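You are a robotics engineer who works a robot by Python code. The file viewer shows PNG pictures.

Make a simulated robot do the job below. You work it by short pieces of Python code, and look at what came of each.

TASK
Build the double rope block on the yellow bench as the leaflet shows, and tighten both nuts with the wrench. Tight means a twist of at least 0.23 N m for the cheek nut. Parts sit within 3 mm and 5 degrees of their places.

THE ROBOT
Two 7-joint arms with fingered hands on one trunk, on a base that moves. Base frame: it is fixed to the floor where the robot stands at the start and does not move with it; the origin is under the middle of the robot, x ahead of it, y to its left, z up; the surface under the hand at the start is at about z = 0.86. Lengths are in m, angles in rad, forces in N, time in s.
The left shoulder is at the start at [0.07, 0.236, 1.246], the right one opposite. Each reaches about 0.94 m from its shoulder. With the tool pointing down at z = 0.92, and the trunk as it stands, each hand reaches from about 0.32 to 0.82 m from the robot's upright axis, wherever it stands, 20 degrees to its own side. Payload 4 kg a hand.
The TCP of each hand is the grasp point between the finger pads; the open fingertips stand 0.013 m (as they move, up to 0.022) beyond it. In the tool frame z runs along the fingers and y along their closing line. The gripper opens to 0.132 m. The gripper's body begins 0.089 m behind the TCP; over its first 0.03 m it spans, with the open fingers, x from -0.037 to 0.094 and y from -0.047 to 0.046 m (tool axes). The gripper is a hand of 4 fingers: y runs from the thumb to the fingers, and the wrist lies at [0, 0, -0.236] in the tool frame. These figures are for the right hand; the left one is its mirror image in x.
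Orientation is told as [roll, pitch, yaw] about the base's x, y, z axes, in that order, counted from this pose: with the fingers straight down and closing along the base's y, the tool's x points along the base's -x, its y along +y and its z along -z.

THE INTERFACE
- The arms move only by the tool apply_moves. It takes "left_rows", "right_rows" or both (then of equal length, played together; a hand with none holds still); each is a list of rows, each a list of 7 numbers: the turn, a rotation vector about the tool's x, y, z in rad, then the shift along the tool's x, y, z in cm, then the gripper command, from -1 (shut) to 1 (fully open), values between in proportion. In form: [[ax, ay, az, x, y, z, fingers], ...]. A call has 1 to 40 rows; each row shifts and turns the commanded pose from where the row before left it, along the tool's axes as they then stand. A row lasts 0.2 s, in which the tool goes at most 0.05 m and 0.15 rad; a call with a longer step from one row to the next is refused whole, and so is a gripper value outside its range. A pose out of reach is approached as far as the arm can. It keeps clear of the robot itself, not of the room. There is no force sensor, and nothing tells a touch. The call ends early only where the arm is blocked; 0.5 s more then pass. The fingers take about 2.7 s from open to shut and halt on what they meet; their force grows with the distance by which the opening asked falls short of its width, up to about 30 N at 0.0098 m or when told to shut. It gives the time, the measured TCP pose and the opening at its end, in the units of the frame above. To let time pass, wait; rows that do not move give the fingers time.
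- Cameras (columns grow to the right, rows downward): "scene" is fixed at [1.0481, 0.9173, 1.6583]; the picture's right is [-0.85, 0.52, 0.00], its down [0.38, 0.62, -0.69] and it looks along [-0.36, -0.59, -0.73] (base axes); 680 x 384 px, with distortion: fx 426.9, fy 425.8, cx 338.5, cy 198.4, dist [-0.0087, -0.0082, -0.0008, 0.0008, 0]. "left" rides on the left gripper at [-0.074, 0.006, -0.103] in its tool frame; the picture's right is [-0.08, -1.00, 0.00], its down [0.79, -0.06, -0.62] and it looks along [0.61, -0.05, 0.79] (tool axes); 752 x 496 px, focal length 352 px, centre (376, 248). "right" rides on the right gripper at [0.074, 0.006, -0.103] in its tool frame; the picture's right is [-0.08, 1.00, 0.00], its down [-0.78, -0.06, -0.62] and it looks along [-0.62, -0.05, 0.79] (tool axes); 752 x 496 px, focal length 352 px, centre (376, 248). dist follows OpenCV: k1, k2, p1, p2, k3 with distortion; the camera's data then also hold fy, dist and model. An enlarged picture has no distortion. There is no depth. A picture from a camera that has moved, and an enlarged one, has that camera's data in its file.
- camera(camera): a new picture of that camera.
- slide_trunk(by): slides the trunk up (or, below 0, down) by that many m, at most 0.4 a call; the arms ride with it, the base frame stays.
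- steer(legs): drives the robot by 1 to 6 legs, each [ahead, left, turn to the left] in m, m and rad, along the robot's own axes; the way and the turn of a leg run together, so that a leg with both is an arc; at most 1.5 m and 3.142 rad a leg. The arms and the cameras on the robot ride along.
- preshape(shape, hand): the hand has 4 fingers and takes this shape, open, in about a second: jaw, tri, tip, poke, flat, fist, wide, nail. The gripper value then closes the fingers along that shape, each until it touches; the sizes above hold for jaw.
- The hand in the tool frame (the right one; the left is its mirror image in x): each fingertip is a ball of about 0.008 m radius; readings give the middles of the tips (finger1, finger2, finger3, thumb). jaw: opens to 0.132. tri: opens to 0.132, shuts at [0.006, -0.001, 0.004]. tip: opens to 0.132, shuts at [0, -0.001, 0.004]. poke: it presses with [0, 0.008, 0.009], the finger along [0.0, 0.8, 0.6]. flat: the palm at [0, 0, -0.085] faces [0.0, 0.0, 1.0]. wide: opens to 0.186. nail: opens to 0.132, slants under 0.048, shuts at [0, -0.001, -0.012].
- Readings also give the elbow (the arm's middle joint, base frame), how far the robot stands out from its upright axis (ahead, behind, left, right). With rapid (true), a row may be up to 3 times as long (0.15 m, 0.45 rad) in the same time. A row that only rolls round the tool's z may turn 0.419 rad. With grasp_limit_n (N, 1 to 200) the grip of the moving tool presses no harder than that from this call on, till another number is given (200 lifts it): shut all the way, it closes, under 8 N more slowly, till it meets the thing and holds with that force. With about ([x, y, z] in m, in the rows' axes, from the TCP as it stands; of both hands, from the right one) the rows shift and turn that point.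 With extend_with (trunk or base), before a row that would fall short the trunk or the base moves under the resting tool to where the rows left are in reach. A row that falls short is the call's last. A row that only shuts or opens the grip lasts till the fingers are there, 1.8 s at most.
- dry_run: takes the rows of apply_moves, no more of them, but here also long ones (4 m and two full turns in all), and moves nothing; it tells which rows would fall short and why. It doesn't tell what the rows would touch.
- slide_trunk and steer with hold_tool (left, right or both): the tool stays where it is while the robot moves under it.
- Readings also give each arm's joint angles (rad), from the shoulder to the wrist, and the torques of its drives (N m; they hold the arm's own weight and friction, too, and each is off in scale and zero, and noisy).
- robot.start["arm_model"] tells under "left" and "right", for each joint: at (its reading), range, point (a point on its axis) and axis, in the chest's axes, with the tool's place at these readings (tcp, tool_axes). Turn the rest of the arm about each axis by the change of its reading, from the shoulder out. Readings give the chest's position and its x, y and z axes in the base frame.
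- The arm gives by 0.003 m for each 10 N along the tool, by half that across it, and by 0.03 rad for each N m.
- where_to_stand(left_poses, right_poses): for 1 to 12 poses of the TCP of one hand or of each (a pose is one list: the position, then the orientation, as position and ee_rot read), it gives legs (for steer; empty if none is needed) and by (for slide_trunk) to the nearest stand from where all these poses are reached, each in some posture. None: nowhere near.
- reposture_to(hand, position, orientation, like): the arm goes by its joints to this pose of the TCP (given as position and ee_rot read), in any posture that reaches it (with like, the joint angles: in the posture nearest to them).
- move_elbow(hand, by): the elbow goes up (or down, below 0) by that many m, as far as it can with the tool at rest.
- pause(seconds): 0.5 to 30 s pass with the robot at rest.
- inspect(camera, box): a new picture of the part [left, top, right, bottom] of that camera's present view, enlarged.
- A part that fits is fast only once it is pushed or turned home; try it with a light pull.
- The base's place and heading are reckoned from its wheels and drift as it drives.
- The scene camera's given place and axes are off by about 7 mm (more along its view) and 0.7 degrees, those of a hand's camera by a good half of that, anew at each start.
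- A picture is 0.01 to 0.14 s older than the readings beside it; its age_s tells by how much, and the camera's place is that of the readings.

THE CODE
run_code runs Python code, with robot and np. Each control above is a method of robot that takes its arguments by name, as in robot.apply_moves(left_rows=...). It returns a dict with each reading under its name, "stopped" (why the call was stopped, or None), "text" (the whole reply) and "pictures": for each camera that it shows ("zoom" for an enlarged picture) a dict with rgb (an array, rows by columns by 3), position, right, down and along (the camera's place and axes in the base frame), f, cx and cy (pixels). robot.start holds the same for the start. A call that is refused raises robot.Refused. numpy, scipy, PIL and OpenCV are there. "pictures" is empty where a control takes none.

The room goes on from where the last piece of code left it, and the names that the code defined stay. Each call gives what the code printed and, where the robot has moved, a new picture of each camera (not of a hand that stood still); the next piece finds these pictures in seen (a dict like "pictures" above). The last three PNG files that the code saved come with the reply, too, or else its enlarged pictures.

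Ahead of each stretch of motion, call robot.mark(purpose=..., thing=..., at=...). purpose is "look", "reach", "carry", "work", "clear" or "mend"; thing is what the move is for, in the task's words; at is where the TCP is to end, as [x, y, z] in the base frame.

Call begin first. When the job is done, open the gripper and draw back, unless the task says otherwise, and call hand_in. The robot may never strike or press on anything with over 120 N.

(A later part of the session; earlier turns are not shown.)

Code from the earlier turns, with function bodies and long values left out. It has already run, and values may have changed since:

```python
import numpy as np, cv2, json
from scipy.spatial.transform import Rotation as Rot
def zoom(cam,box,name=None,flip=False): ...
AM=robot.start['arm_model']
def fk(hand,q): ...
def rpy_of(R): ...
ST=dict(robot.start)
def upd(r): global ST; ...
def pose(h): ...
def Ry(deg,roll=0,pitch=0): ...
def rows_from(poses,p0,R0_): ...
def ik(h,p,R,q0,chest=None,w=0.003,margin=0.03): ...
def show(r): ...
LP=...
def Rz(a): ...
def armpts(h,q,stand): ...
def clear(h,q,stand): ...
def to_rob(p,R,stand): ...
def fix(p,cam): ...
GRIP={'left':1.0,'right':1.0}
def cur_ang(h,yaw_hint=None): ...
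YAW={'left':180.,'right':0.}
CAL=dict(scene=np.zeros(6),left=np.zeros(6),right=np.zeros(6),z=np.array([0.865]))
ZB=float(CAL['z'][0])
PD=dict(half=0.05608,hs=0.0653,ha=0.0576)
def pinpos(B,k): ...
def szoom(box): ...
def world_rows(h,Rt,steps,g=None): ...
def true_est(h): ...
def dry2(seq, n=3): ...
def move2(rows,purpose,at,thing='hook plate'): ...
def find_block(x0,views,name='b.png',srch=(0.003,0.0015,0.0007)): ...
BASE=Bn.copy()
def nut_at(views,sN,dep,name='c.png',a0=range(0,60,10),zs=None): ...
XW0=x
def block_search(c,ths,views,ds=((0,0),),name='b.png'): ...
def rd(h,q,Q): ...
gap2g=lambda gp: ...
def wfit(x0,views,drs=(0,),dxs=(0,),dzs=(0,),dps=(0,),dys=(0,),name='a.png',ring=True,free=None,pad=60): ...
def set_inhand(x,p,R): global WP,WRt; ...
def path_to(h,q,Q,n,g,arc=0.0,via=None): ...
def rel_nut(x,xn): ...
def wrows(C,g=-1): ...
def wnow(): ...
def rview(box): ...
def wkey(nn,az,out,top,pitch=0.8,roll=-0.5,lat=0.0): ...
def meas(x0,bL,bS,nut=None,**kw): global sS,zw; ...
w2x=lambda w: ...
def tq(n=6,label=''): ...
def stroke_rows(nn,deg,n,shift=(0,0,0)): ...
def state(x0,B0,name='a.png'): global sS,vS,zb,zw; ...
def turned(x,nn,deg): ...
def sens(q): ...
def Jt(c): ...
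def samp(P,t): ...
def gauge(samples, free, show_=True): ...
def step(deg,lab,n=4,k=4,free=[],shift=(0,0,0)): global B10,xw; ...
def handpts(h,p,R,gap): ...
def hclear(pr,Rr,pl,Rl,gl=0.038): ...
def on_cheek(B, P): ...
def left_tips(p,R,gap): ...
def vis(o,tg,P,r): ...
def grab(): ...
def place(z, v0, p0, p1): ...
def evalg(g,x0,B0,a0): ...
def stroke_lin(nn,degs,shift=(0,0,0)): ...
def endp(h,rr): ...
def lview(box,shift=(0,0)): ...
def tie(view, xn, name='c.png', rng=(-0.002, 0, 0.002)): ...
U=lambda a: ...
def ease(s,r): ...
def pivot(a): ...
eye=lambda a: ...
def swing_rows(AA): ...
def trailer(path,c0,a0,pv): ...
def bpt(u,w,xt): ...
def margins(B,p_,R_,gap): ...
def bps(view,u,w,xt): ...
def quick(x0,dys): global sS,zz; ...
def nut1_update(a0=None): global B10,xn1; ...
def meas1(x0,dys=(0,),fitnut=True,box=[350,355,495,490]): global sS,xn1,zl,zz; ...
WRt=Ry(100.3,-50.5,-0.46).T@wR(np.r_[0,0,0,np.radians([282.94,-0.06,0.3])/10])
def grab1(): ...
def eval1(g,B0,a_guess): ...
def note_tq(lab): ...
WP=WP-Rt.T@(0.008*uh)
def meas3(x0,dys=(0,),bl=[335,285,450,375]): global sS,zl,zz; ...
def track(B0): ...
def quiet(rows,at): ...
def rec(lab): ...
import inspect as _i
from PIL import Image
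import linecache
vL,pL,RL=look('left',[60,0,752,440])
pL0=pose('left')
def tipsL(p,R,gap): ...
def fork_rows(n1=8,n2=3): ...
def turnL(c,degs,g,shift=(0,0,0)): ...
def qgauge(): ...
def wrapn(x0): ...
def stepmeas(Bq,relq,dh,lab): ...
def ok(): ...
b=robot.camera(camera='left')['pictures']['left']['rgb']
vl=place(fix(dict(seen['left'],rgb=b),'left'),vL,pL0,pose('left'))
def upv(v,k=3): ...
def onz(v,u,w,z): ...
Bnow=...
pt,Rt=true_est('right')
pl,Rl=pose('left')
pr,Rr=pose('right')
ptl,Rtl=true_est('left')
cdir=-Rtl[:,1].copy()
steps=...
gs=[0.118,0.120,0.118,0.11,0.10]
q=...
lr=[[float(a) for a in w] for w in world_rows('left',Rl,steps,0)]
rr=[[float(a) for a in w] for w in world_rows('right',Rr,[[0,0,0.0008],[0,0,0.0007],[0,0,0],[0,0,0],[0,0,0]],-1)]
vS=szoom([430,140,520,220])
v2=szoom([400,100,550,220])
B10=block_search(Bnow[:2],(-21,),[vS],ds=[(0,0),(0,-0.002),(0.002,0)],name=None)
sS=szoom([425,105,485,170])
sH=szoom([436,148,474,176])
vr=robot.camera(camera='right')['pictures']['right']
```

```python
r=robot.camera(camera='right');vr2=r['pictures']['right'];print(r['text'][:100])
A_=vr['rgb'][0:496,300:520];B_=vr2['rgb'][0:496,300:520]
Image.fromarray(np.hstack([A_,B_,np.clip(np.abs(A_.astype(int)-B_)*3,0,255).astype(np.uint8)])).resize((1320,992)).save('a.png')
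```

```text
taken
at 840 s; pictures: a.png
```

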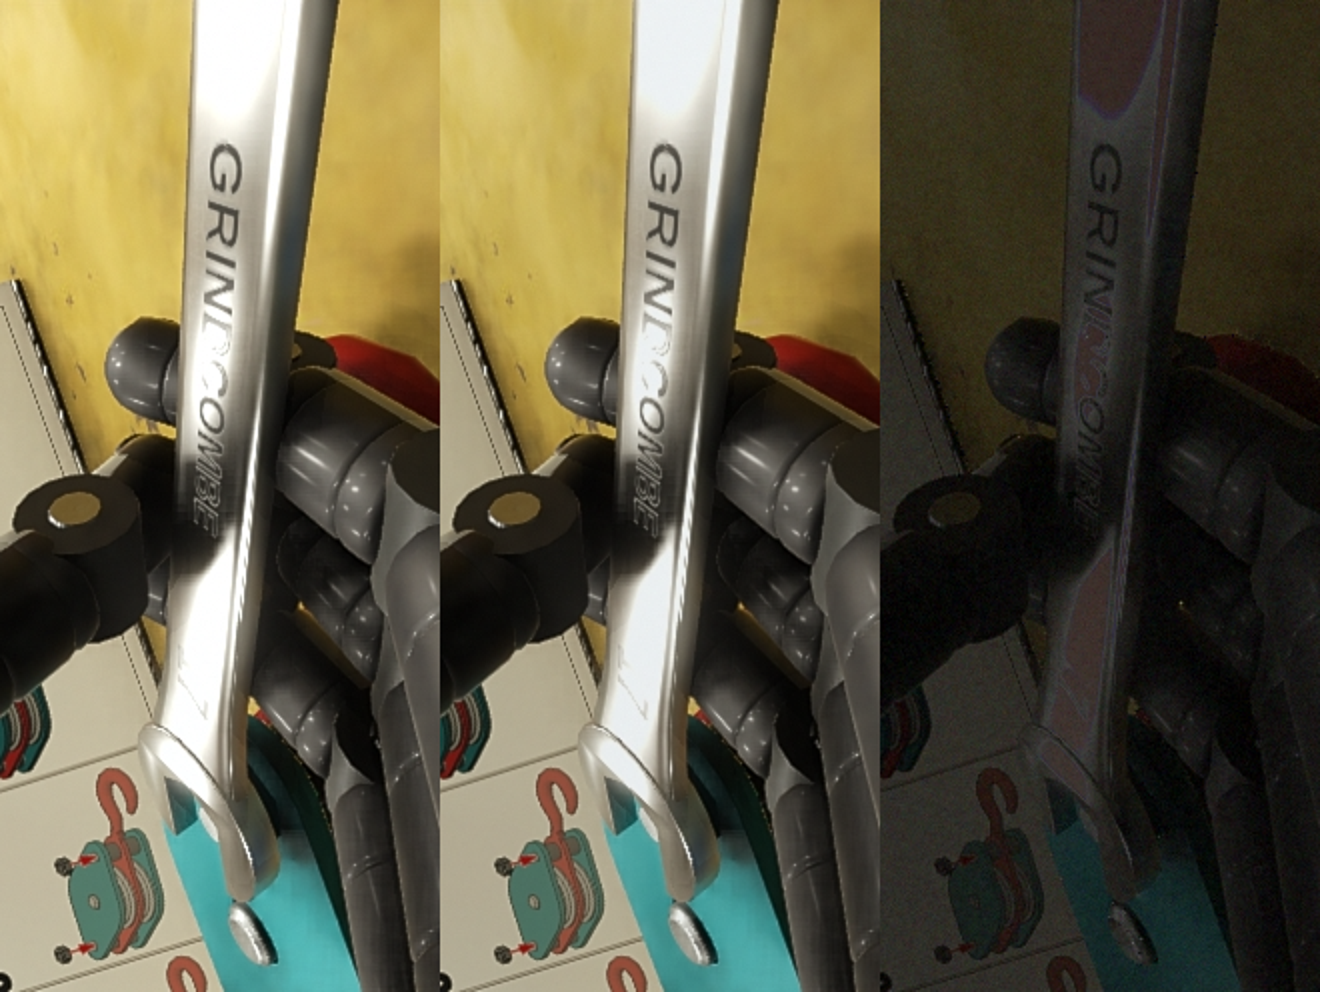

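```python
vS=szoom([430,140,520,220]);B10=block_search(B10[:2],(-21,),[vS],ds=[(0,0),(0.001,0.002),(0.002,0)],name='b.png')
sS=szoom([425,105,485,170]);zz=rview([340,330,480,494])
n1=pinpos(B10,-1);x0=w2x(wkey(n1,240,0.005,0.069,pitch=4,roll=0))
xw=wfit(x0,[sS,zz],dxs=(-0.002,0.002),dzs=(-0.003,0,0.003),dps=(-2,2),dys=(-0.003,0,0.003),drs=(0,),name='a.png');rel_nut(xw,np.r_[n1,0,0,np.radians(-14.5)/10])
pt,Rt=true_est('right');print(np.round(Rt.T@(xw[:3]-pt)*1000,1),'rel yaw %.1f'%((np.degrees(xw[3]*10-rpy_of(Rt)[2]))%360-180))
```

```text
block [367.5 409.2] -21.1 n=124/152 med=0.220mm in=0.45
65.1 [346.79 352.67  68.85] [240.88   1.91   1.72] n=128/192 med=0.143mm in=0.62
61.4 [346.3  351.5   68.99] [240.95   1.2    1.63] n=127/192 med=0.110mm in=0.57
58.8 [345.98 352.29  69.16] [239.8    1.93   0.91] n=130/192 med=0.166mm in=0.58
out 4.2 lateral(ccw side +) 0.6 top 68.8 az 240.9 nut-az -0.4 pitch 1.9 roll 1.7
[-65.9  -0.3 -24.7] rel yaw -2.4
at 844 s; pictures: b.png, a.png
```

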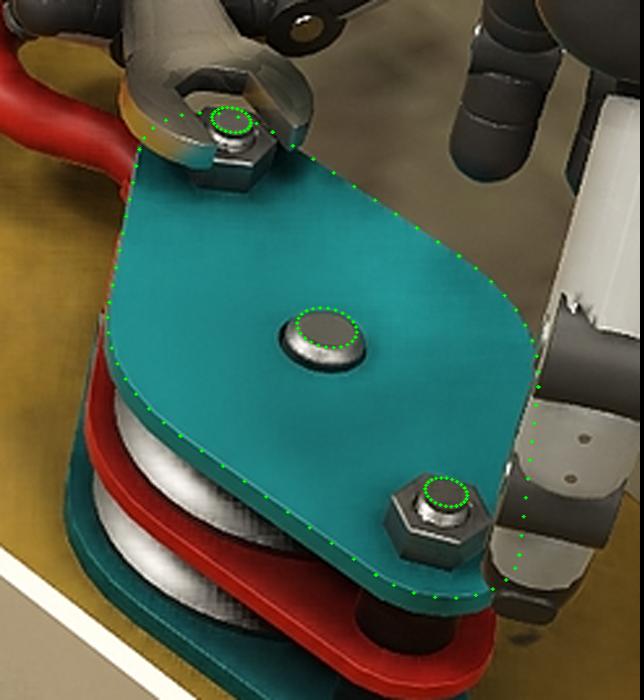

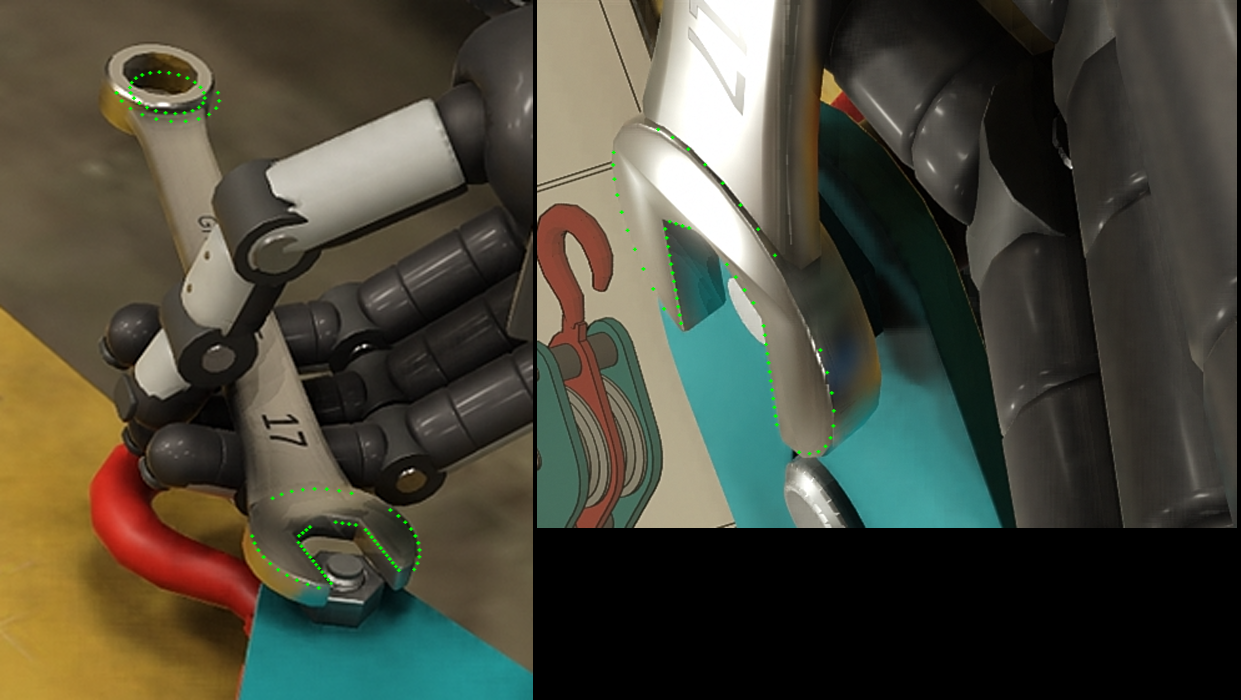

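```python
print(XW0,BASE)
for h in ('right',):
    print([j['range'] for j in robot.start['arm_model'][h]['joints']] if 'joints' in robot.start['arm_model'][h] else robot.start['arm_model'][h])
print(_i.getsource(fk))
for yaw in (160,172,183):
    P=[[0.615,0.152,ZB+0.028,*np.radians([-55,3,yaw])],[0.615,0.14,ZB+0.015,*np.radians([-15,0,yaw])],[0.615,0.12,ZB+0.10,*np.radians([-15,0,yaw])]]
    r=robot.where_to_stand(right_poses=[[float(a) for a in p] for p in P]);print(yaw,r['text'])
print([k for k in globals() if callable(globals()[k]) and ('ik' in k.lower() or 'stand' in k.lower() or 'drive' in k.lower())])
print({k:v for k,v in ST.items() if 'stand' in k or 'base' in k or 'chest' in k})
```

```text
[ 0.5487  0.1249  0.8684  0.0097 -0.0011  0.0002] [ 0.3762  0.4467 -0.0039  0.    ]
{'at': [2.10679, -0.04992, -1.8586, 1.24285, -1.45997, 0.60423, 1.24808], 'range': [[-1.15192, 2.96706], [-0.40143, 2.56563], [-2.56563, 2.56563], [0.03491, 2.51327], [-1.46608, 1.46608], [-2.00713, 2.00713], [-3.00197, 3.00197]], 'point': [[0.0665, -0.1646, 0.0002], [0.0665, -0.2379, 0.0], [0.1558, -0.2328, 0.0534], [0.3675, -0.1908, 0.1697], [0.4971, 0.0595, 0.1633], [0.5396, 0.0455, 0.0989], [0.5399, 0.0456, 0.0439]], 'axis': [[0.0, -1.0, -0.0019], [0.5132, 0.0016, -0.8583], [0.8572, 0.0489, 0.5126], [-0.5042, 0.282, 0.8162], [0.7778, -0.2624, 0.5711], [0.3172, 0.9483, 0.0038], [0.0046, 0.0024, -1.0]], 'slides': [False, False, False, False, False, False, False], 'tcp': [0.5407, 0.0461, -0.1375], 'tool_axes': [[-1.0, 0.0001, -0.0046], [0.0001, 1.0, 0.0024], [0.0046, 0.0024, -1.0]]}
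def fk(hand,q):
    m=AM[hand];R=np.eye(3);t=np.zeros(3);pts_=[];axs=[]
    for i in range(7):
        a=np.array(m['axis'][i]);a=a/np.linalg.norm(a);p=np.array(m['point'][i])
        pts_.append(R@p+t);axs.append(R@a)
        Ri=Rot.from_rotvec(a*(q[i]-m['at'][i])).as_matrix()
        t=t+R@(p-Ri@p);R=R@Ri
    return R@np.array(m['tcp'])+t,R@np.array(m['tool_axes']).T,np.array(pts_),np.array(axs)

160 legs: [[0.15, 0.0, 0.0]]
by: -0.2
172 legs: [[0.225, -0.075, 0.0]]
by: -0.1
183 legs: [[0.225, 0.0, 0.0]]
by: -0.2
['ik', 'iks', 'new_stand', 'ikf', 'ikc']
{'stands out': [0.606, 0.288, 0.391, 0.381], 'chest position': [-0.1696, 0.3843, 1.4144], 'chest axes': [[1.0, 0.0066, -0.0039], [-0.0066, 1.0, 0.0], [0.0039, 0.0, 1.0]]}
at 846 s; pictures: scene
```

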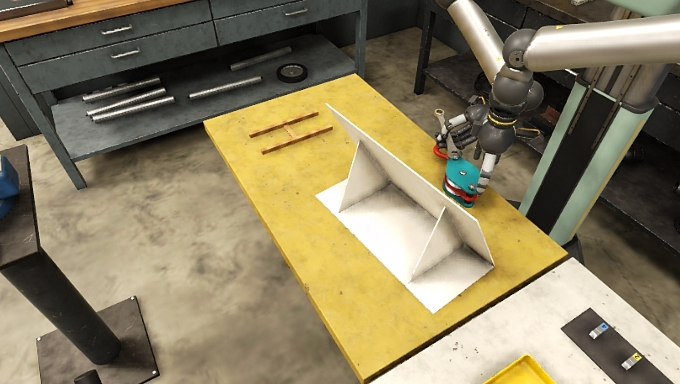

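```python
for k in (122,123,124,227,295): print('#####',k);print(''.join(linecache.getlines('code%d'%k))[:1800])
print({k:np.round(v*1000,1) for k,v in CAL.items() if isinstance(k,tuple) and k[0]=='s'})
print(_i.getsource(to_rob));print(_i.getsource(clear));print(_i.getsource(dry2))
Image.fromarray(robot.inspect(camera='scene',box=[400,60,680,300])['pictures']['zoom']['rgb']).save('a.png')
Image.fromarray(robot.start['pictures']['scene']['rgb']).resize((1360,768)).save('b.png')
```

```text
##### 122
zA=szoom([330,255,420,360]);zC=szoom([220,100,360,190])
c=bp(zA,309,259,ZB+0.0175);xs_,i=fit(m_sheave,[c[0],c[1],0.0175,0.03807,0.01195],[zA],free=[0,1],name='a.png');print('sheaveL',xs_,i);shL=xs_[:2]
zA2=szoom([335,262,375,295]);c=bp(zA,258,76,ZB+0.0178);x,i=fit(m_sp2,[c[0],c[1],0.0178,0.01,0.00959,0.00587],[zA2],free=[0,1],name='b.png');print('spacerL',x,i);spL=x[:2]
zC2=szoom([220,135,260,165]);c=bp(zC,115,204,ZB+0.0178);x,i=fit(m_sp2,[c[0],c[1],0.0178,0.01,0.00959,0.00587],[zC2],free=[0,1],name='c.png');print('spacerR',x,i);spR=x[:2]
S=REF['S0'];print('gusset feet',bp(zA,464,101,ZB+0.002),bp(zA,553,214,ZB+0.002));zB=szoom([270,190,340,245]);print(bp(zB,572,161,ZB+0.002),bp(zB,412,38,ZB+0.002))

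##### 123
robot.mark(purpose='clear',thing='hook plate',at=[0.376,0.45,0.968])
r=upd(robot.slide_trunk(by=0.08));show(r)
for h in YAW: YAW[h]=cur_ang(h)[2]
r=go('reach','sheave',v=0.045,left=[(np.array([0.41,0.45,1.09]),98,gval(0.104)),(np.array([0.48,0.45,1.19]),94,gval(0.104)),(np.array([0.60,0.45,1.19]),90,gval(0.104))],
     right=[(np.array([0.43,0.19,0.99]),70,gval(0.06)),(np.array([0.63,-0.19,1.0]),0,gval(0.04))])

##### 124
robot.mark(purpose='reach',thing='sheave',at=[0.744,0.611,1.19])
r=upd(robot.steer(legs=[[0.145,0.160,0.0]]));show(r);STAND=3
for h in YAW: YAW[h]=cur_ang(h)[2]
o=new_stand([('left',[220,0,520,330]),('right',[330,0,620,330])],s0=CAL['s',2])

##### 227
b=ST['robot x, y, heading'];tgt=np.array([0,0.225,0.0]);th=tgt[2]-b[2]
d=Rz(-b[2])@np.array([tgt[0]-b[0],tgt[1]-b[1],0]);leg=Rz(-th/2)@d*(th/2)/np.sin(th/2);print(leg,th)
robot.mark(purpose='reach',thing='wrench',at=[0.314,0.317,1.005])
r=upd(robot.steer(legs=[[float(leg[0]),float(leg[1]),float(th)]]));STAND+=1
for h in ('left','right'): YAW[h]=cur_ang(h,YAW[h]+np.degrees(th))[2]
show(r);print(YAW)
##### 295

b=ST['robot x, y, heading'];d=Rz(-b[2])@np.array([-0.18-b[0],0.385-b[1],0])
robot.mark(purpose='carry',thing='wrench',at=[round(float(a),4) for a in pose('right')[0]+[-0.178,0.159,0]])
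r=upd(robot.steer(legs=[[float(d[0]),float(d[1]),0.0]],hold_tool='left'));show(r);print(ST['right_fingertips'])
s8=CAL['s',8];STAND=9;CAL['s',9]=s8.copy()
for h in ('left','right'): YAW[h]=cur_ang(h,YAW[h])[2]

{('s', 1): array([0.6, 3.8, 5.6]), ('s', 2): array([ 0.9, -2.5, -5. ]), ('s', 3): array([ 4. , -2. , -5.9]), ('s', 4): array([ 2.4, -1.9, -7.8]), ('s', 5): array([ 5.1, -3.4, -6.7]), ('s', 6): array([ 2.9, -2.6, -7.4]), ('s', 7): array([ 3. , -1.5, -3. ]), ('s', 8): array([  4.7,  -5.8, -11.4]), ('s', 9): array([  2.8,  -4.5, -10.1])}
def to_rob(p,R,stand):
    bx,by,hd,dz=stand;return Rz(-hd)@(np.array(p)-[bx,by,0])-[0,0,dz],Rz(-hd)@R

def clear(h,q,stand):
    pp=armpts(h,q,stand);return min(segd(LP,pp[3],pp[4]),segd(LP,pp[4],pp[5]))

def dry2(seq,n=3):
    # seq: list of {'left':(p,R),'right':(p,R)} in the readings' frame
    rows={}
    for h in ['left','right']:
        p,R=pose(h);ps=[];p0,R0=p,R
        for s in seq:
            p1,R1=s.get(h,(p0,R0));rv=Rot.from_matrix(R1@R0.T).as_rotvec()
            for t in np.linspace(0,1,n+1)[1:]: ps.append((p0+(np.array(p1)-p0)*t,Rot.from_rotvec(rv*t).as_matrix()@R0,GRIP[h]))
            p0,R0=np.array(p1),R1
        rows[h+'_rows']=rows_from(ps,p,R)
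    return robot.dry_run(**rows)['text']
at 848 s; pictures: a.png, b.png
```

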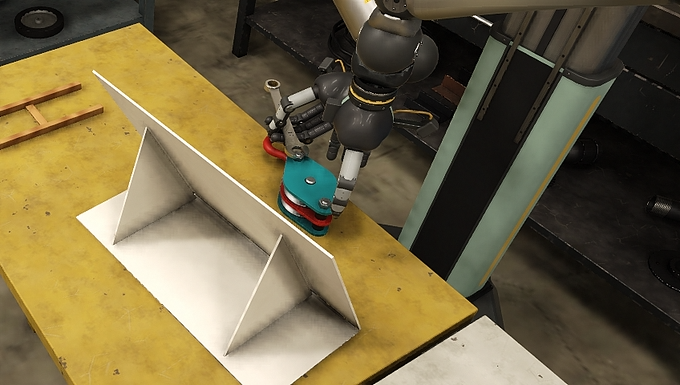

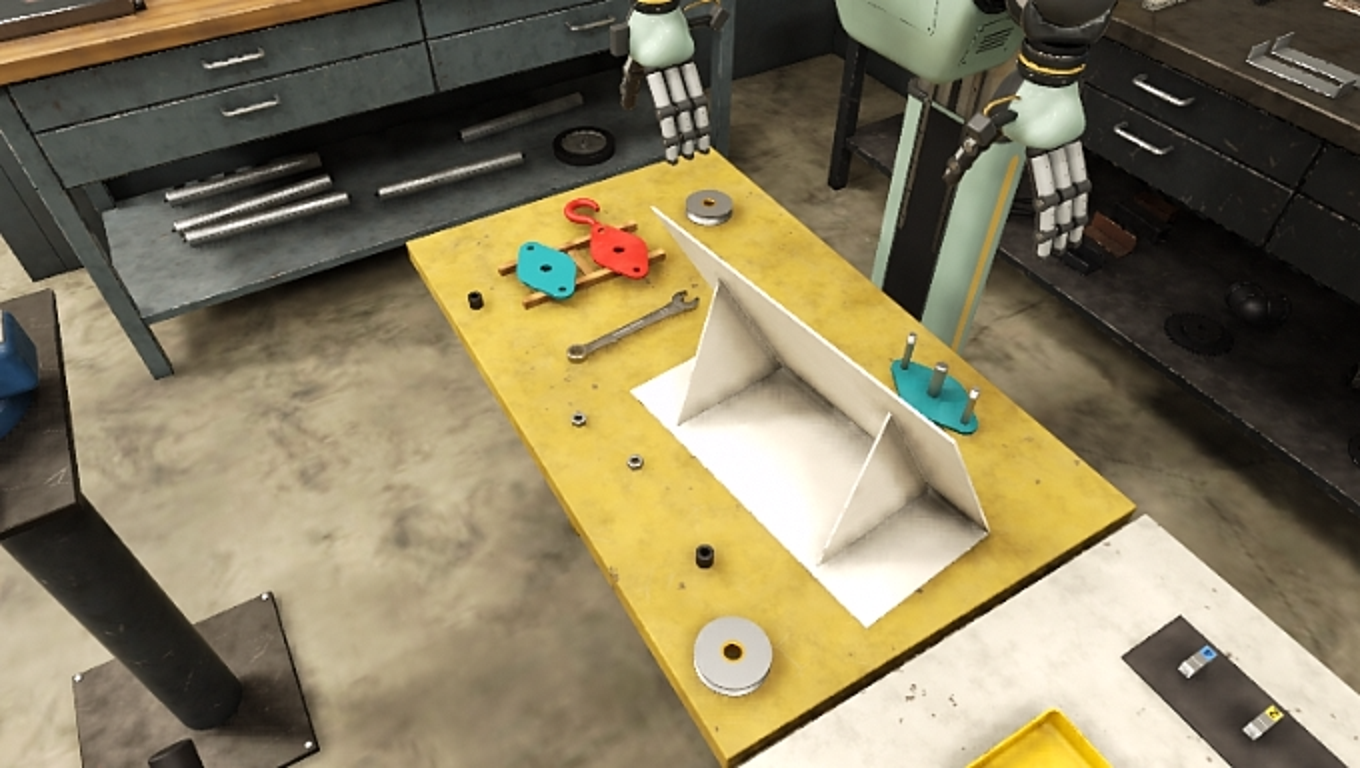

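```python
rg=np.array(AM['right']['range']);qnow=np.array(ST['right_joint angles'])
def follow(seq,chest,q0,hd=0.0,n=4):
    q=np.array(q0);out=[];worst=0;mar=9
    for (p0,R0),(p1,R1) in zip(seq[:-1],seq[1:]):
        rv=Rot.from_matrix(R1@R0.T).as_rotvec()
        for t in np.linspace(0,1,n+1)[1:]:
            p=p0+(p1-p0)*t;R=Rot.from_rotvec(rv*t).as_matrix()@R0
            q,e=ik('right',Rz(-hd)@(p-chest),Rz(-hd)@R,q,[0,0,0],w=0.002,margin=0.03);worst=max(worst,e);mar=min(mar,np.minimum(q-rg[:,0],rg[:,1]-q).min())
        out.append(q)
    return np.array(out),worst,mar
pt,Rt=true_est('right');ch0=np.array(ST['chest position'])
P1=(np.array([0.37,0.20,ZB+0.04]),Ry(100,-55,3))
o,w_,m_=follow([(pt,Rt),P1],ch0,qnow);print(np.round(o,2),w_,m_);q1=o[-1]
for yawF in (175,):
  for bx in (0.0,0.06,0.11):
    for by in (0.22,0.30,0.38):
      for cz in (1.414,1.33,1.25):
        ch=np.array([bx+0.005,by,cz]);d=ch-ch0;d[2]=0
        seq=[(P1[0]+d,P1[1]),(np.array([0.60,0.135,ZB+0.04]),Ry(140,-55,3)),(np.array([0.615,0.152,ZB+0.028]),Ry(yawF,-55,3)),(np.array([0.615,0.14,ZB+0.015]),Ry(yawF,-15,0))]
        q_,e=ik('right',seq[0][0]-ch,seq[0][1],q1,[0,0,0],w=0.002)
        o,w_,m_=follow(seq,ch,q_,n=3);print(yawF,bx,by,cz,'err %.4f %.4f margin %.2f'%(e,w_,m_),np.round(o[1],2),np.round(o[2],2))
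```

```text
[[ 1.25  0.64 -2.54  1.83  0.73 -0.97 -1.62]] 6.984750644400097e-06 0.030000001145356503
175 0.0 0.22 1.414 err 0.0000 0.0000 margin 0.03 [ 1.27  0.38 -2.51  0.95  0.49  0.62 -1.74] [ 1.54  0.13 -2.54  1.12 -0.37  0.41 -1.78]
175 0.0 0.22 1.33 err 0.0000 0.0000 margin 0.03 [ 1.52  0.48 -2.53  1.26  0.38  0.55 -1.77] [ 1.75  0.18 -2.54  1.32 -0.4   0.42 -1.72]
175 0.0 0.22 1.25 err 0.0001 0.0000 margin 0.03 [ 1.66  0.62 -2.38  1.47  0.11  0.56 -1.86] [ 1.93  0.21 -2.54  1.45 -0.43  0.49 -1.66]
175 0.0 0.3 1.414 err 0.0000 0.0000 margin 0.03 [ 1.23  0.49 -2.48  0.88  0.52  0.76 -1.78] [ 1.55  0.29 -2.54  1.16 -0.38  0.42 -1.92]
175 0.0 0.3 1.33 err 0.0000 0.0000 margin 0.03 [ 1.5   0.62 -2.52  1.22  0.37  0.7  -1.85] [ 1.76  0.35 -2.54  1.36 -0.44  0.43 -1.88]
175 0.0 0.3 1.25 err 0.0001 0.0000 margin 0.03 [ 1.68  0.74 -2.42  1.42  0.11  0.7  -1.93] [ 1.94  0.38 -2.54  1.48 -0.5   0.49 -1.84]
175 0.0 0.38 1.414 err 0.0000 0.0000 margin 0.03 [ 1.15  0.58 -2.38  0.72  0.54  0.96 -1.81] [ 1.54  0.43 -2.54  1.14 -0.39  0.47 -2.07]
175 0.0 0.38 1.33 err 0.0000 0.0000 margin 0.03 [ 1.46  0.72 -2.49  1.11  0.37  0.87 -1.9 ] [ 1.75  0.5  -2.54  1.34 -0.49  0.47 -2.05]
175 0.0 0.38 1.25 err 0.0001 0.0000 margin 0.03 [ 1.68  0.84 -2.44  1.33  0.1   0.86 -2.01] [ 1.94  0.54 -2.54  1.46 -0.58  0.52 -2.03]
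175 0.06 0.22 1.414 err 0.0000 0.0000 margin 0.03 [ 1.34  0.49 -2.54  1.26  0.43  0.46 -1.89] [ 1.6   0.21 -2.54  1.4  -0.36  0.22 -1.74]
175 0.06 0.22 1.33 err 0.0000 0.0000 margin 0.03 [ 1.56  0.59 -2.54  1.52  0.31  0.42 -1.91] [ 1.81  0.25 -2.54  1.58 -0.4   0.26 -1.67]
175 0.06 0.22 1.25 err 0.0001 0.0000 margin 0.08 [ 1.71  0.73 -2.42  1.7   0.09  0.42 -1.93] [ 1.98  0.3  -2.49  1.7  -0.48  0.33 -1.63]
175 0.06 0.3 1.414 err 0.0000 0.0000 margin 0.03 [ 1.33  0.61 -2.54  1.21  0.45  0.61 -1.94] [ 1.6   0.39 -2.54  1.44 -0.38  0.23 -1.9 ]
175 0.06 0.3 1.33 err 0.0000 0.0000 margin 0.03 [ 1.56  0.74 -2.54  1.49  0.27  0.58 -2.  ] [ 1.81  0.44 -2.54  1.62 -0.45  0.27 -1.85]
175 0.06 0.3 1.25 err 0.0001 0.0000 margin 0.03 [ 1.74  0.87 -2.46  1.66  0.05  0.58 -2.03] [ 2.01  0.48 -2.54  1.73 -0.51  0.34 -1.8 ]
175 0.06 0.38 1.414 err 0.0000 0.0000 margin 0.03 [ 1.28  0.71 -2.52  1.09  0.48  0.78 -1.96] [ 1.6   0.55 -2.54  1.42 -0.4   0.28 -2.07]
175 0.06 0.38 1.33 err 0.0000 0.0000 margin 0.03 [ 1.55  0.86 -2.53  1.39  0.25  0.75 -2.07] [ 1.81  0.62 -2.54  1.6  -0.51  0.31 -2.04]
175 0.06 0.38 1.25 err 0.0001 0.0000 margin 0.03 [ 1.75  0.99 -2.47  1.57 -0.03  0.75 -2.14] [ 2.01  0.66 -2.54  1.71 -0.61  0.37 -2.01]
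175 0.11 0.22 1.414 err 0.0000 0.0000 margin 0.03 [ 1.36  0.57 -2.54  1.46  0.39  0.36 -2.01] [ 1.62  0.25 -2.54  1.59 -0.36  0.08 -1.71]
175 0.11 0.22 1.33 err 0.0000 0.0000 margin 0.03 [ 1.57  0.68 -2.54  1.7   0.26  0.32 -2.01] [ 1.84  0.3  -2.53  1.77 -0.41  0.12 -1.63]
175 0.11 0.22 1.25 err 0.0001 0.0000 margin 0.09 [ 1.74  0.8  -2.46  1.88  0.07  0.32 -1.99] [ 2.01  0.36 -2.46  1.88 -0.51  0.21 -1.59]
175 0.11 0.3 1.414 err 0.0000 0.0000 margin 0.03 [ 1.35  0.71 -2.54  1.41  0.37  0.52 -2.08] [ 1.63  0.46 -2.54  1.62 -0.38  0.09 -1.9 ]
175 0.11 0.3 1.33 err 0.0000 0.0000 margin 0.03 [ 1.59  0.85 -2.54  1.67  0.19  0.49 -2.12] [ 1.84  0.51 -2.53  1.8  -0.47  0.14 -1.83]
175 0.11 0.3 1.25 err 0.0001 0.0000 margin 0.04 [ 1.78  0.98 -2.48  1.84 -0.02  0.49 -2.11] [ 2.03  0.56 -2.51  1.92 -0.56  0.22 -1.78]
175 0.11 0.38 1.414 err 0.0000 0.0000 margin 0.03 [ 1.33  0.82 -2.54  1.31  0.39  0.69 -2.12] [ 1.63  0.64 -2.54  1.61 -0.41  0.15 -2.08]
175 0.11 0.38 1.33 err 0.0000 0.0000 margin 0.03 [ 1.59  0.98 -2.54  1.58  0.14  0.67 -2.2 ] [ 1.84  0.72 -2.54  1.78 -0.54  0.18 -2.04]
175 0.11 0.38 1.25 err 0.0001 0.0000 margin 0.06 [ 1.78  1.13 -2.44  1.74 -0.16  0.67 -2.26] [ 2.04  0.78 -2.5   1.89 -0.68  0.25 -2.01]
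at 848 s; pictures: none, as the robot has not moved
```

```python
set_inhand(xw,*true_est('right'));print(wnow())
pt,Rt=true_est('right');p,R=pose('right');e0=np.degrees(rpy_of(Rt));print(e0)
def phase1(qE,yawE,n=26):
    poses=[(pt+[0,0,0.003],Rt),(pt+[0.0003,-0.001,0.0075],Rt)]
    a=pt+[0.0003,-0.001,0.0075];via=np.array([0.365,0.262,ZB+0.085])
    for k in range(1,n+1):
        s=k/n;f=s*s*(3-2*s);f=0.75*f+0.25*np.sin(s*np.pi/2)**2 if False else f
        c=(1-f)**2*a+2*f*(1-f)*via+f*f*qE;c[2]+=0.003*min(1,k/2)*(1-f)
        poses.append((c,Ry(e0[2]+(yawE-e0[2])*f,e0[0],e0[1])))
    return poses
qE=np.array([0.405,0.165,ZB+0.042]);PS=phase1(qE,184)
for c,Q in PS[::3]:
    hd=c+Q@WP;rn=hd+(Q@WRt)[:,0]*0.183;print(np.round(c-[0,0,ZB],3),'head',np.round(hd-[0,0,ZB],3),'ring',np.round(rn-[0,0,ZB],3))
rr=rows_from([(*rd('right',c,Q),-1) for c,Q in PS],p,R);print(np.abs(np.array(rr))[:,:3].max(),max(np.linalg.norm(w[:3]) for w in rr))
ptl,Rtl=true_est('left');lr=path_to('left',np.array([0.39,0.56,ZB+0.19]),Ry(100),10,gap2g(0.10));lr=lr+[[0,0,0,0,0,0,gap2g(0.10)]]*(len(rr)-len(lr))
rows={'left_rows':[[float(a) for a in w] for w in lr],'right_rows':[[float(a) for a in w] for w in rr]}
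print(robot.dry_run(**rows)['text'][:600])
```

```text
head top in tool [-65.9  -0.3 -24.7]
[  0.3468   0.3527   0.9303 240.8836   1.9098   1.7248]
[-55.0612   3.6669  63.248 ]
[0.335 0.284 0.062] head [0.347 0.353 0.072] ring [0.258 0.193 0.066]
[0.336 0.282 0.07 ] head [0.346 0.351 0.08 ] ring [0.262 0.188 0.074]
[0.341 0.278 0.072] head [0.339 0.348 0.082] ring [0.284 0.173 0.076]
[0.349 0.27  0.074] head [0.328 0.336 0.084] ring [0.322 0.153 0.078]
[0.36  0.256 0.073] head [0.318 0.311 0.083] ring [0.373 0.137 0.077]
[0.372 0.236 0.069] head [0.313 0.274 0.079] ring [0.426 0.13  0.073]
[0.384 0.213 0.062] head [0.316 0.228 0.072] ring [0.471 0.132 0.066]
[0.394 0.19  0.053] head [0.325 0.184 0.063] ring [0.502 0.138 0.057]
[0.402 0.172 0.045] head [0.335 0.152 0.055] ring [0.518 0.143 0.049]
[0.405 0.165 0.042] head [0.34  0.14  0.052] ring [0.523 0.146 0.046]
0.0992730541486213 0.12134788863717773
every row is in reach
left fingertips at the last pose, as now bent (base frame): [[0.324, 0.575, 1.045], [0.329, 0.552, 1.046], [0.333, 0.53, 1.046], [0.444, 0.574, 1.049]]
right fingertips at the last pose, as now bent (base frame): [[0.427, 0.175, 0.904], [0.405, 0.171, 0.895], [0.381, 0.172, 0.904], [0.404, 0.172, 0.905]]
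at 850 s; pictures: scene
```

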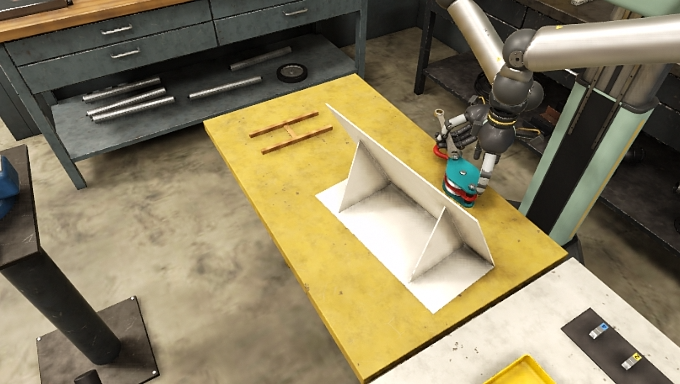

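```python
import cv2
vr3=robot.camera(camera='right')['pictures']['right']
zb=lview([225,140,445,310]);z2=lview([375,182,435,242])
def tshift(A,B,box):
    g=lambda v:cv2.cvtColor(v['rgb'],cv2.COLOR_RGB2GRAY).astype(np.float32)
    t=g(A)[box[1]:box[3],box[0]:box[2]];m=cv2.matchTemplate(g(B),t,cv2.TM_CCOEFF_NORMED);j,i=np.unravel_index(m.argmax(),m.shape);return i-box[0],j-box[1],round(float(m.max()),2)
print(tshift(vr,vr3,[395,60,435,160]),tshift(vr,vr3,[365,355,445,455]))
Bl=block_search(B10[:2],(-21,),[zb],ds=[(0,0),(0.002,0.002),(0.002,0.004)],name='b.png')
x2=nut_at([z2],pinpos(Bl,1),-0.004,a0=(32,36,40),name='c.png');print('nut 2 rel',(np.degrees(x2[4]*10-Bl[2]*10))%60)
```

```text
(np.int64(0), np.int64(0), 1.0) (np.int64(0), np.int64(0), 1.0)
block [369.3 412. ] -20.8 n=126/152 med=0.166mm in=0.59
nut [389.3 464.5] top over stud top -3.79 ang 36.4 n=63/80 med=0.021mm in=1.00
nut 2 rel 57.14983938101554
at 852 s; pictures: b.png, c.png
```

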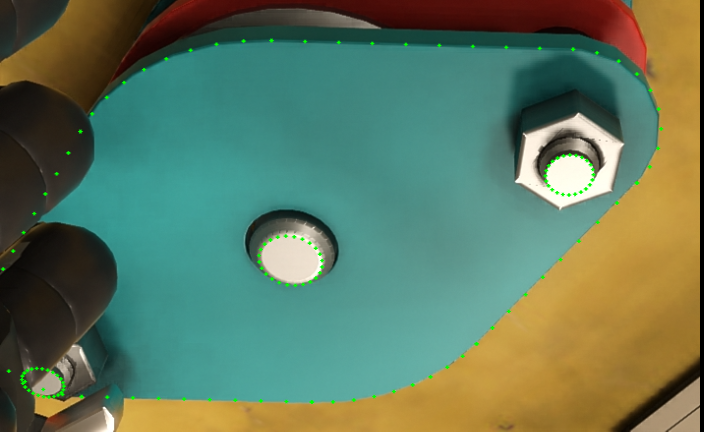

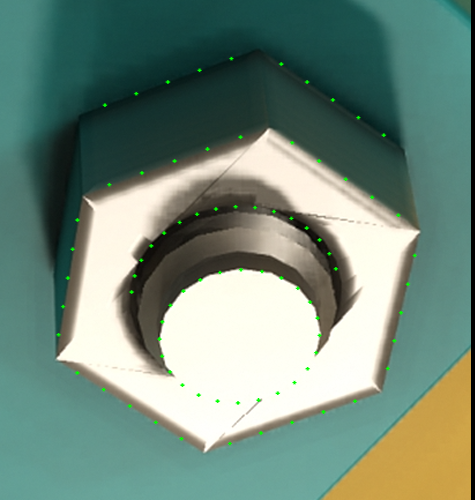

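```python
move2(rows,'carry',endp('right',rr),'wrench');YAW['right']=cur_ang('right',184)[2];YAW['left']=cur_ang('left',100)[2]
print(ST['right_fingertips'],ST['stands out'])
Image.fromarray(robot.inspect(camera='scene',box=[330,90,510,220])['pictures']['zoom']['rgb']).save('a.png')
```

```text
left [0.3858 0.5621 1.0526] [ -0.11   0.23 100.55] gap 0.0983 q [1.724, 0.527, -1.951, 1.6, -1.26, 0.119, -0.326] elb [0.2034, 0.7742, 1.4497]
right [0.4047 0.1681 0.9042] [ -55.06    3.72 -175.44] gap 0.0002 q [1.251, 0.684, -2.26, 0.969, 0.08, 1.005, -2.278] elb [0.1627, -0.0505, 1.3051]
t 858.1 stopped None chest [-0.1706, 0.384, 1.4114] base [-0.1746, 0.3835, 0.008]
[[0.0228, -0.0003, 0.0037], [-0.0002, 0.0071, 0.0065], [-0.0228, -0.0034, 0.0032], [0.0003, -0.0022, 0.002]] [0.683, 0.288, 0.464, 0.518]
at 858 s; pictures: scene, right, left, a.png
```

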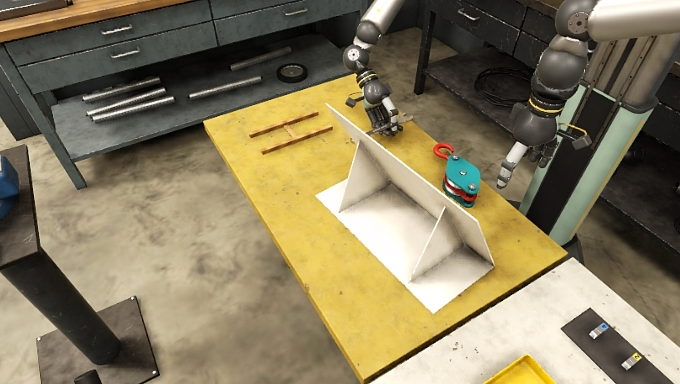

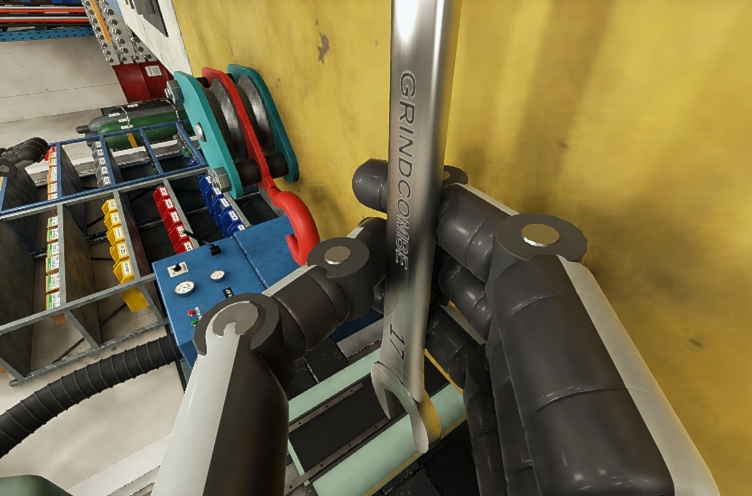

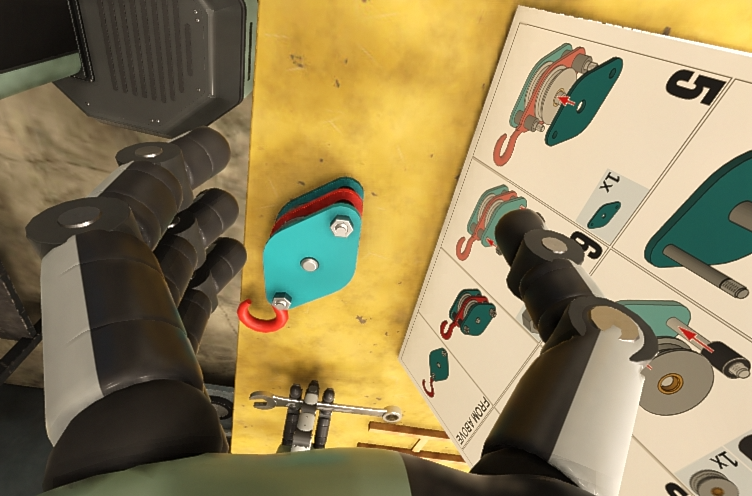

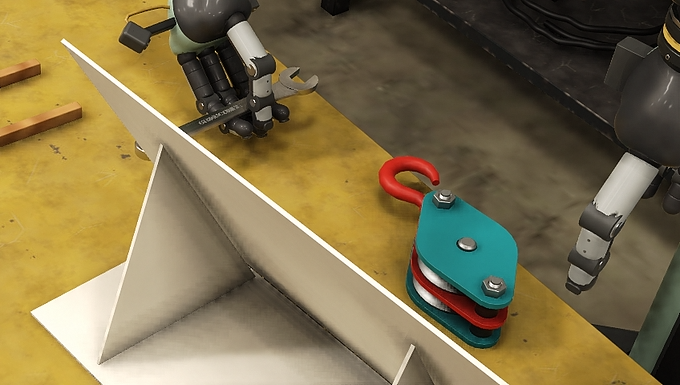

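```python
a=zoom('left',[225,165,385,345])['rgb'];b=zoom('left',[400,280,520,410])['rgb']
Image.fromarray(np.hstack([a,b])).save('a.png')
vS=szoom([430,140,500,215]);B10=find_block(B10,[vS],name=None)
s1=szoom([447,150,470,166]);s2=szoom([461,183,484,199])
xa=nut_at([s1],pinpos(B10,-1),-0.004,a0=(40,45,50),name='b.png');print('nut 1 rel',(np.degrees(xa[4]*10-B10[2]*10))%60)
xb=nut_at([s2],pinpos(B10,1),-0.004,a0=(32,36,40),name='c.png');print('nut 2 rel',(np.degrees(xb[4]*10-B10[2]*10))%60)
```

```text
block [367.5 409.4] -20.9 n=142/152 med=0.155mm in=0.60
nut [347.4 357.5] top over stud top -3.83 ang 47.8 n=82/85 med=0.048mm in=0.93
nut 1 rel 8.729131877290726
nut [387.9 461.9] top over stud top -3.84 ang 36.5 n=79/85 med=0.044mm in=0.92
nut 2 rel 57.395457383173856
at 862 s; pictures: a.png, b.png, c.png
```

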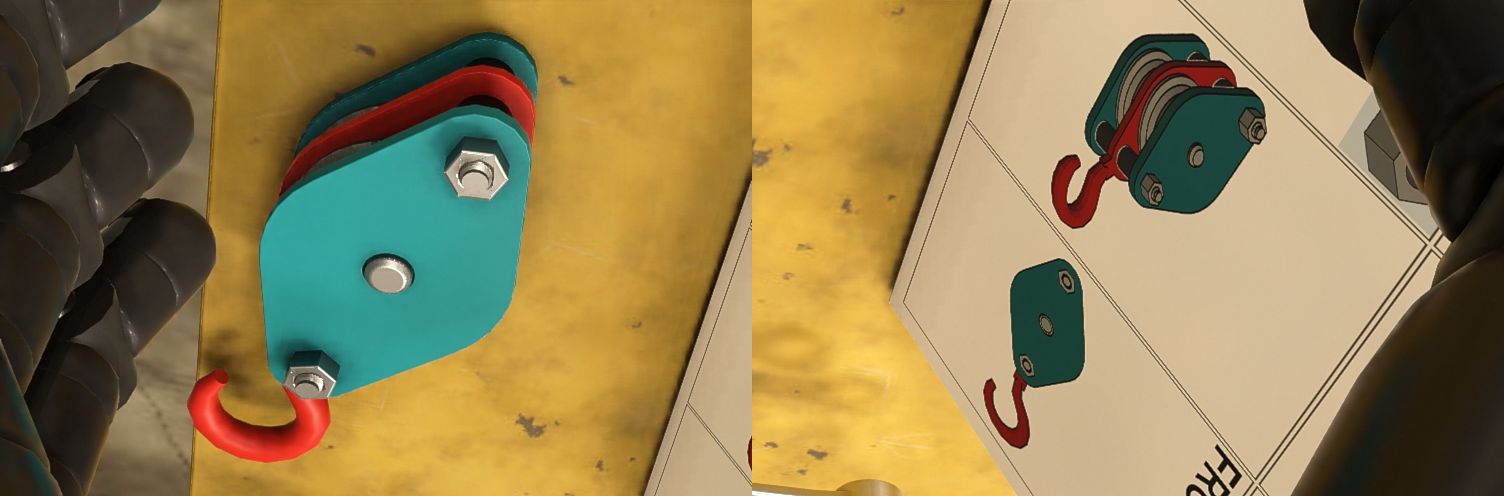

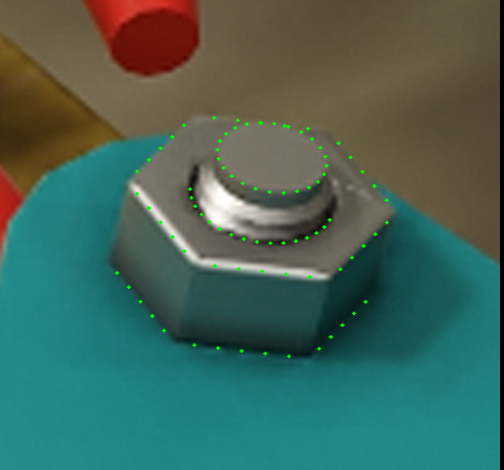

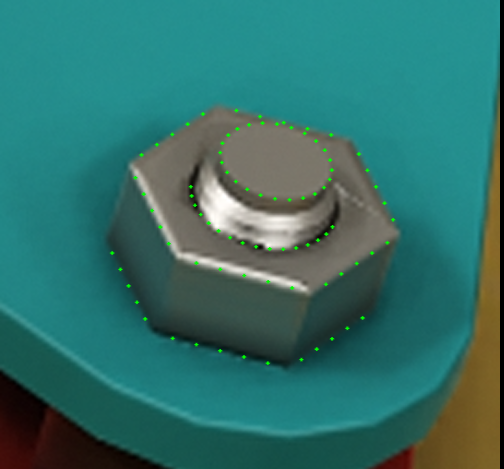

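```python
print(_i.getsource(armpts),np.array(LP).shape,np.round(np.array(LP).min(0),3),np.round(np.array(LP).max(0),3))
FG=[((0,0.0071,0.0065),0.008),((0,0.027,-0.018),0.009),((0.023,-0.0003,0.0037),0.008),((0.023,0.022,-0.019),0.009),((-0.023,-0.0034,0.0032),0.008),((-0.023,0.02,-0.02),0.009),((0,-0.0022,0.002),0.008),((0,0.036,-0.049),0.011)]
def depth(Q): return max(-(Q@np.array(c))[2]+r_ for c,r_ in FG)
def setdown(bar_xy,yaw,n=11,rollE=10,clr=0.0015):
    # the bar's point over the middle finger stays at bar_xy while the hand rolls upright and sinks to the bench
    pt,Rt=true_est('right');e0=np.degrees(rpy_of(Rt));y0=e0[2]%360;cb=np.array([0,0.005,-0.023]);b0=(pt+Rt@cb)[:2];c0=pt[2]-ZB-depth(Rt);out=[]
    for k in range(1,n+1):
        s=k/n;f=s*s*(3-2*s);s2=min(1,k/(0.6*n));f2=s2*s2*(3-2*s2)
        Q=Ry(y0+(yaw-y0)*f2,e0[0]+(rollE-e0[0])*f,e0[1]*(1-f));xy=b0+(np.array(bar_xy)-b0)*f2-(Q@cb)[:2]
        out.append((np.r_[xy,ZB+depth(Q)+c0+(clr-c0)*f2],Q,-1.0))
    return out
pt,Rt=true_est('right');b0=(pt+Rt@np.array([0,0.005,-0.023]))[:2];print(b0,wnow())
SD=setdown(b0,186,n=14);p,R=pose('right');rr=rows_from([(*rd('right',c,Q),g_) for c,Q,g_ in SD],p,R)
print(np.round([c-[0,0,ZB] for c,Q,g_ in SD],4)[::2],max(np.linalg.norm(w[:3]) for w in rr))
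print(robot.dry_run(right_rows=[[float(a) for a in w] for w in rr])['text'][:400])
ch=np.array(ST['chest position']);D_=np.array([0.209,-0.03,0]);q=np.array(ST['right_joint angles'])
edge=np.array([[0.505+0.583*h,0.223+0.052*h,ZB+h] for h in np.linspace(0,0.27,28)])
for c,Q,g_ in SD[1::3]+[SD[-1]]:
    q,e=ik('right',c,Q,q,ch,w=0.002);t_,R_,pp,ax=fk('right',q);P_,r_=handpts('right',c+D_,Q,0.0)
    print(np.round(q,2),'hand-leaflet %.0f'%(1000*(np.linalg.norm(P_[:,None]-edge[None],axis=2)-r_[:,None]).min()),'joints',np.round(pp[3:]+ch+D_-[0,0,ZB],3).tolist())
```

```text
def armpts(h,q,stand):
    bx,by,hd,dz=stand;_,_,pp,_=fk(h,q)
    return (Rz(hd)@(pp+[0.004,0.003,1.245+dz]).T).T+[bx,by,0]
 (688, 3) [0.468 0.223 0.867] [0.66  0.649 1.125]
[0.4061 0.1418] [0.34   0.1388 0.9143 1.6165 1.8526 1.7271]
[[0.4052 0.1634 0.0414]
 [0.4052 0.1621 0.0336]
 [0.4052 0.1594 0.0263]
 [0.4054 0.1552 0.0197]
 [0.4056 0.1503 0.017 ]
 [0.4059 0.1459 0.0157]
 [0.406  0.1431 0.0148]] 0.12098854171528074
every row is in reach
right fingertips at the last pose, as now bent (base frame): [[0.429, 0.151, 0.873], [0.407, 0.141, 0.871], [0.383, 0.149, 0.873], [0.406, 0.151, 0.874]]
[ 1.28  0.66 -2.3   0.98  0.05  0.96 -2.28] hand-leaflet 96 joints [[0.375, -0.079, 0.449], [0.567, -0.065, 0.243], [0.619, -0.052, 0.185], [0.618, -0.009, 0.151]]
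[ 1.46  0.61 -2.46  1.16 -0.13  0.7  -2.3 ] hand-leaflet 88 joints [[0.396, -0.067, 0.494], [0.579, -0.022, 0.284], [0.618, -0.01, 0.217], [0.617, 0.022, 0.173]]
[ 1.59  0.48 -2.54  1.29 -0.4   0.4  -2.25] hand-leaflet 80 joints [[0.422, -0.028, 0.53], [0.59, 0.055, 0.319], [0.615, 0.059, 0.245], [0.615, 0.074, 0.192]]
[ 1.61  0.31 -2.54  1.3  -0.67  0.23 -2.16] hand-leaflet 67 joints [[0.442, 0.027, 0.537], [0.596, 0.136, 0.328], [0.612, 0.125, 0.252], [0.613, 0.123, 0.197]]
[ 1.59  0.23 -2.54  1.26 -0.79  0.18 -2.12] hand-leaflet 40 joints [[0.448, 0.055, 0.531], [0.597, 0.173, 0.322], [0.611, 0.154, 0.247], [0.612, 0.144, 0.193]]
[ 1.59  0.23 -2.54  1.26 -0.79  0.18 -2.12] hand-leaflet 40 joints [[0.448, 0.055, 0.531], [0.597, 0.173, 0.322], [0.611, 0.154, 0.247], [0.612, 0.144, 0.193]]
at 864 s; pictures: scene
```

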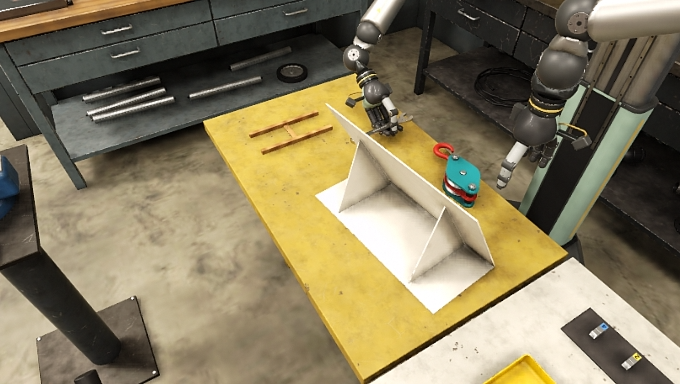

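```python
b=ST['robot x, y, heading'];Dw=np.array([0.202,-0.034,0]);d=Rz(-b[2])@Dw
robot.mark(purpose='carry',thing='wrench',at=[round(float(a),4) for a in pose('right')[0]+Dw])
r=upd(robot.steer(legs=[[float(d[0]),float(d[1]),0.0]],hold_tool='left'));show(r);print(ST['right_fingertips'])
STAND=10;CAL['s',10]=CAL['s',9].copy();print(wnow())
Image.fromarray(robot.inspect(camera='scene',box=[250,70,430,200])['pictures']['zoom']['rgb']).save('a.png')
```

```text
left [0.3809 0.5657 1.0528] [ -0.23   0.11 100.67] gap 0.0983 q [1.742, 0.857, -1.967, 2.377, -1.302, -0.119, 0.089] elb [0.3388, 0.8339, 1.4448]
right [0.6034 0.138  0.9062] [ -54.95    3.84 -175.33] gap 0.0002 q [1.244, 0.679, -2.257, 0.958, 0.082, 1.007, -2.278] elb [0.3635, -0.0798, 1.3049]
t 871.4 stopped None chest [0.0266, 0.351, 1.4152] base [0.0199, 0.3485, 0.006]
[[0.0228, -0.0003, 0.0037], [-0.0002, 0.0071, 0.0065], [-0.0228, -0.0034, 0.0032], [0.0003, -0.0022, 0.002]]
[0.5384 0.1066 0.9162 1.7201 1.7333 1.6176]
at 872 s; pictures: scene, right, left, a.png
```

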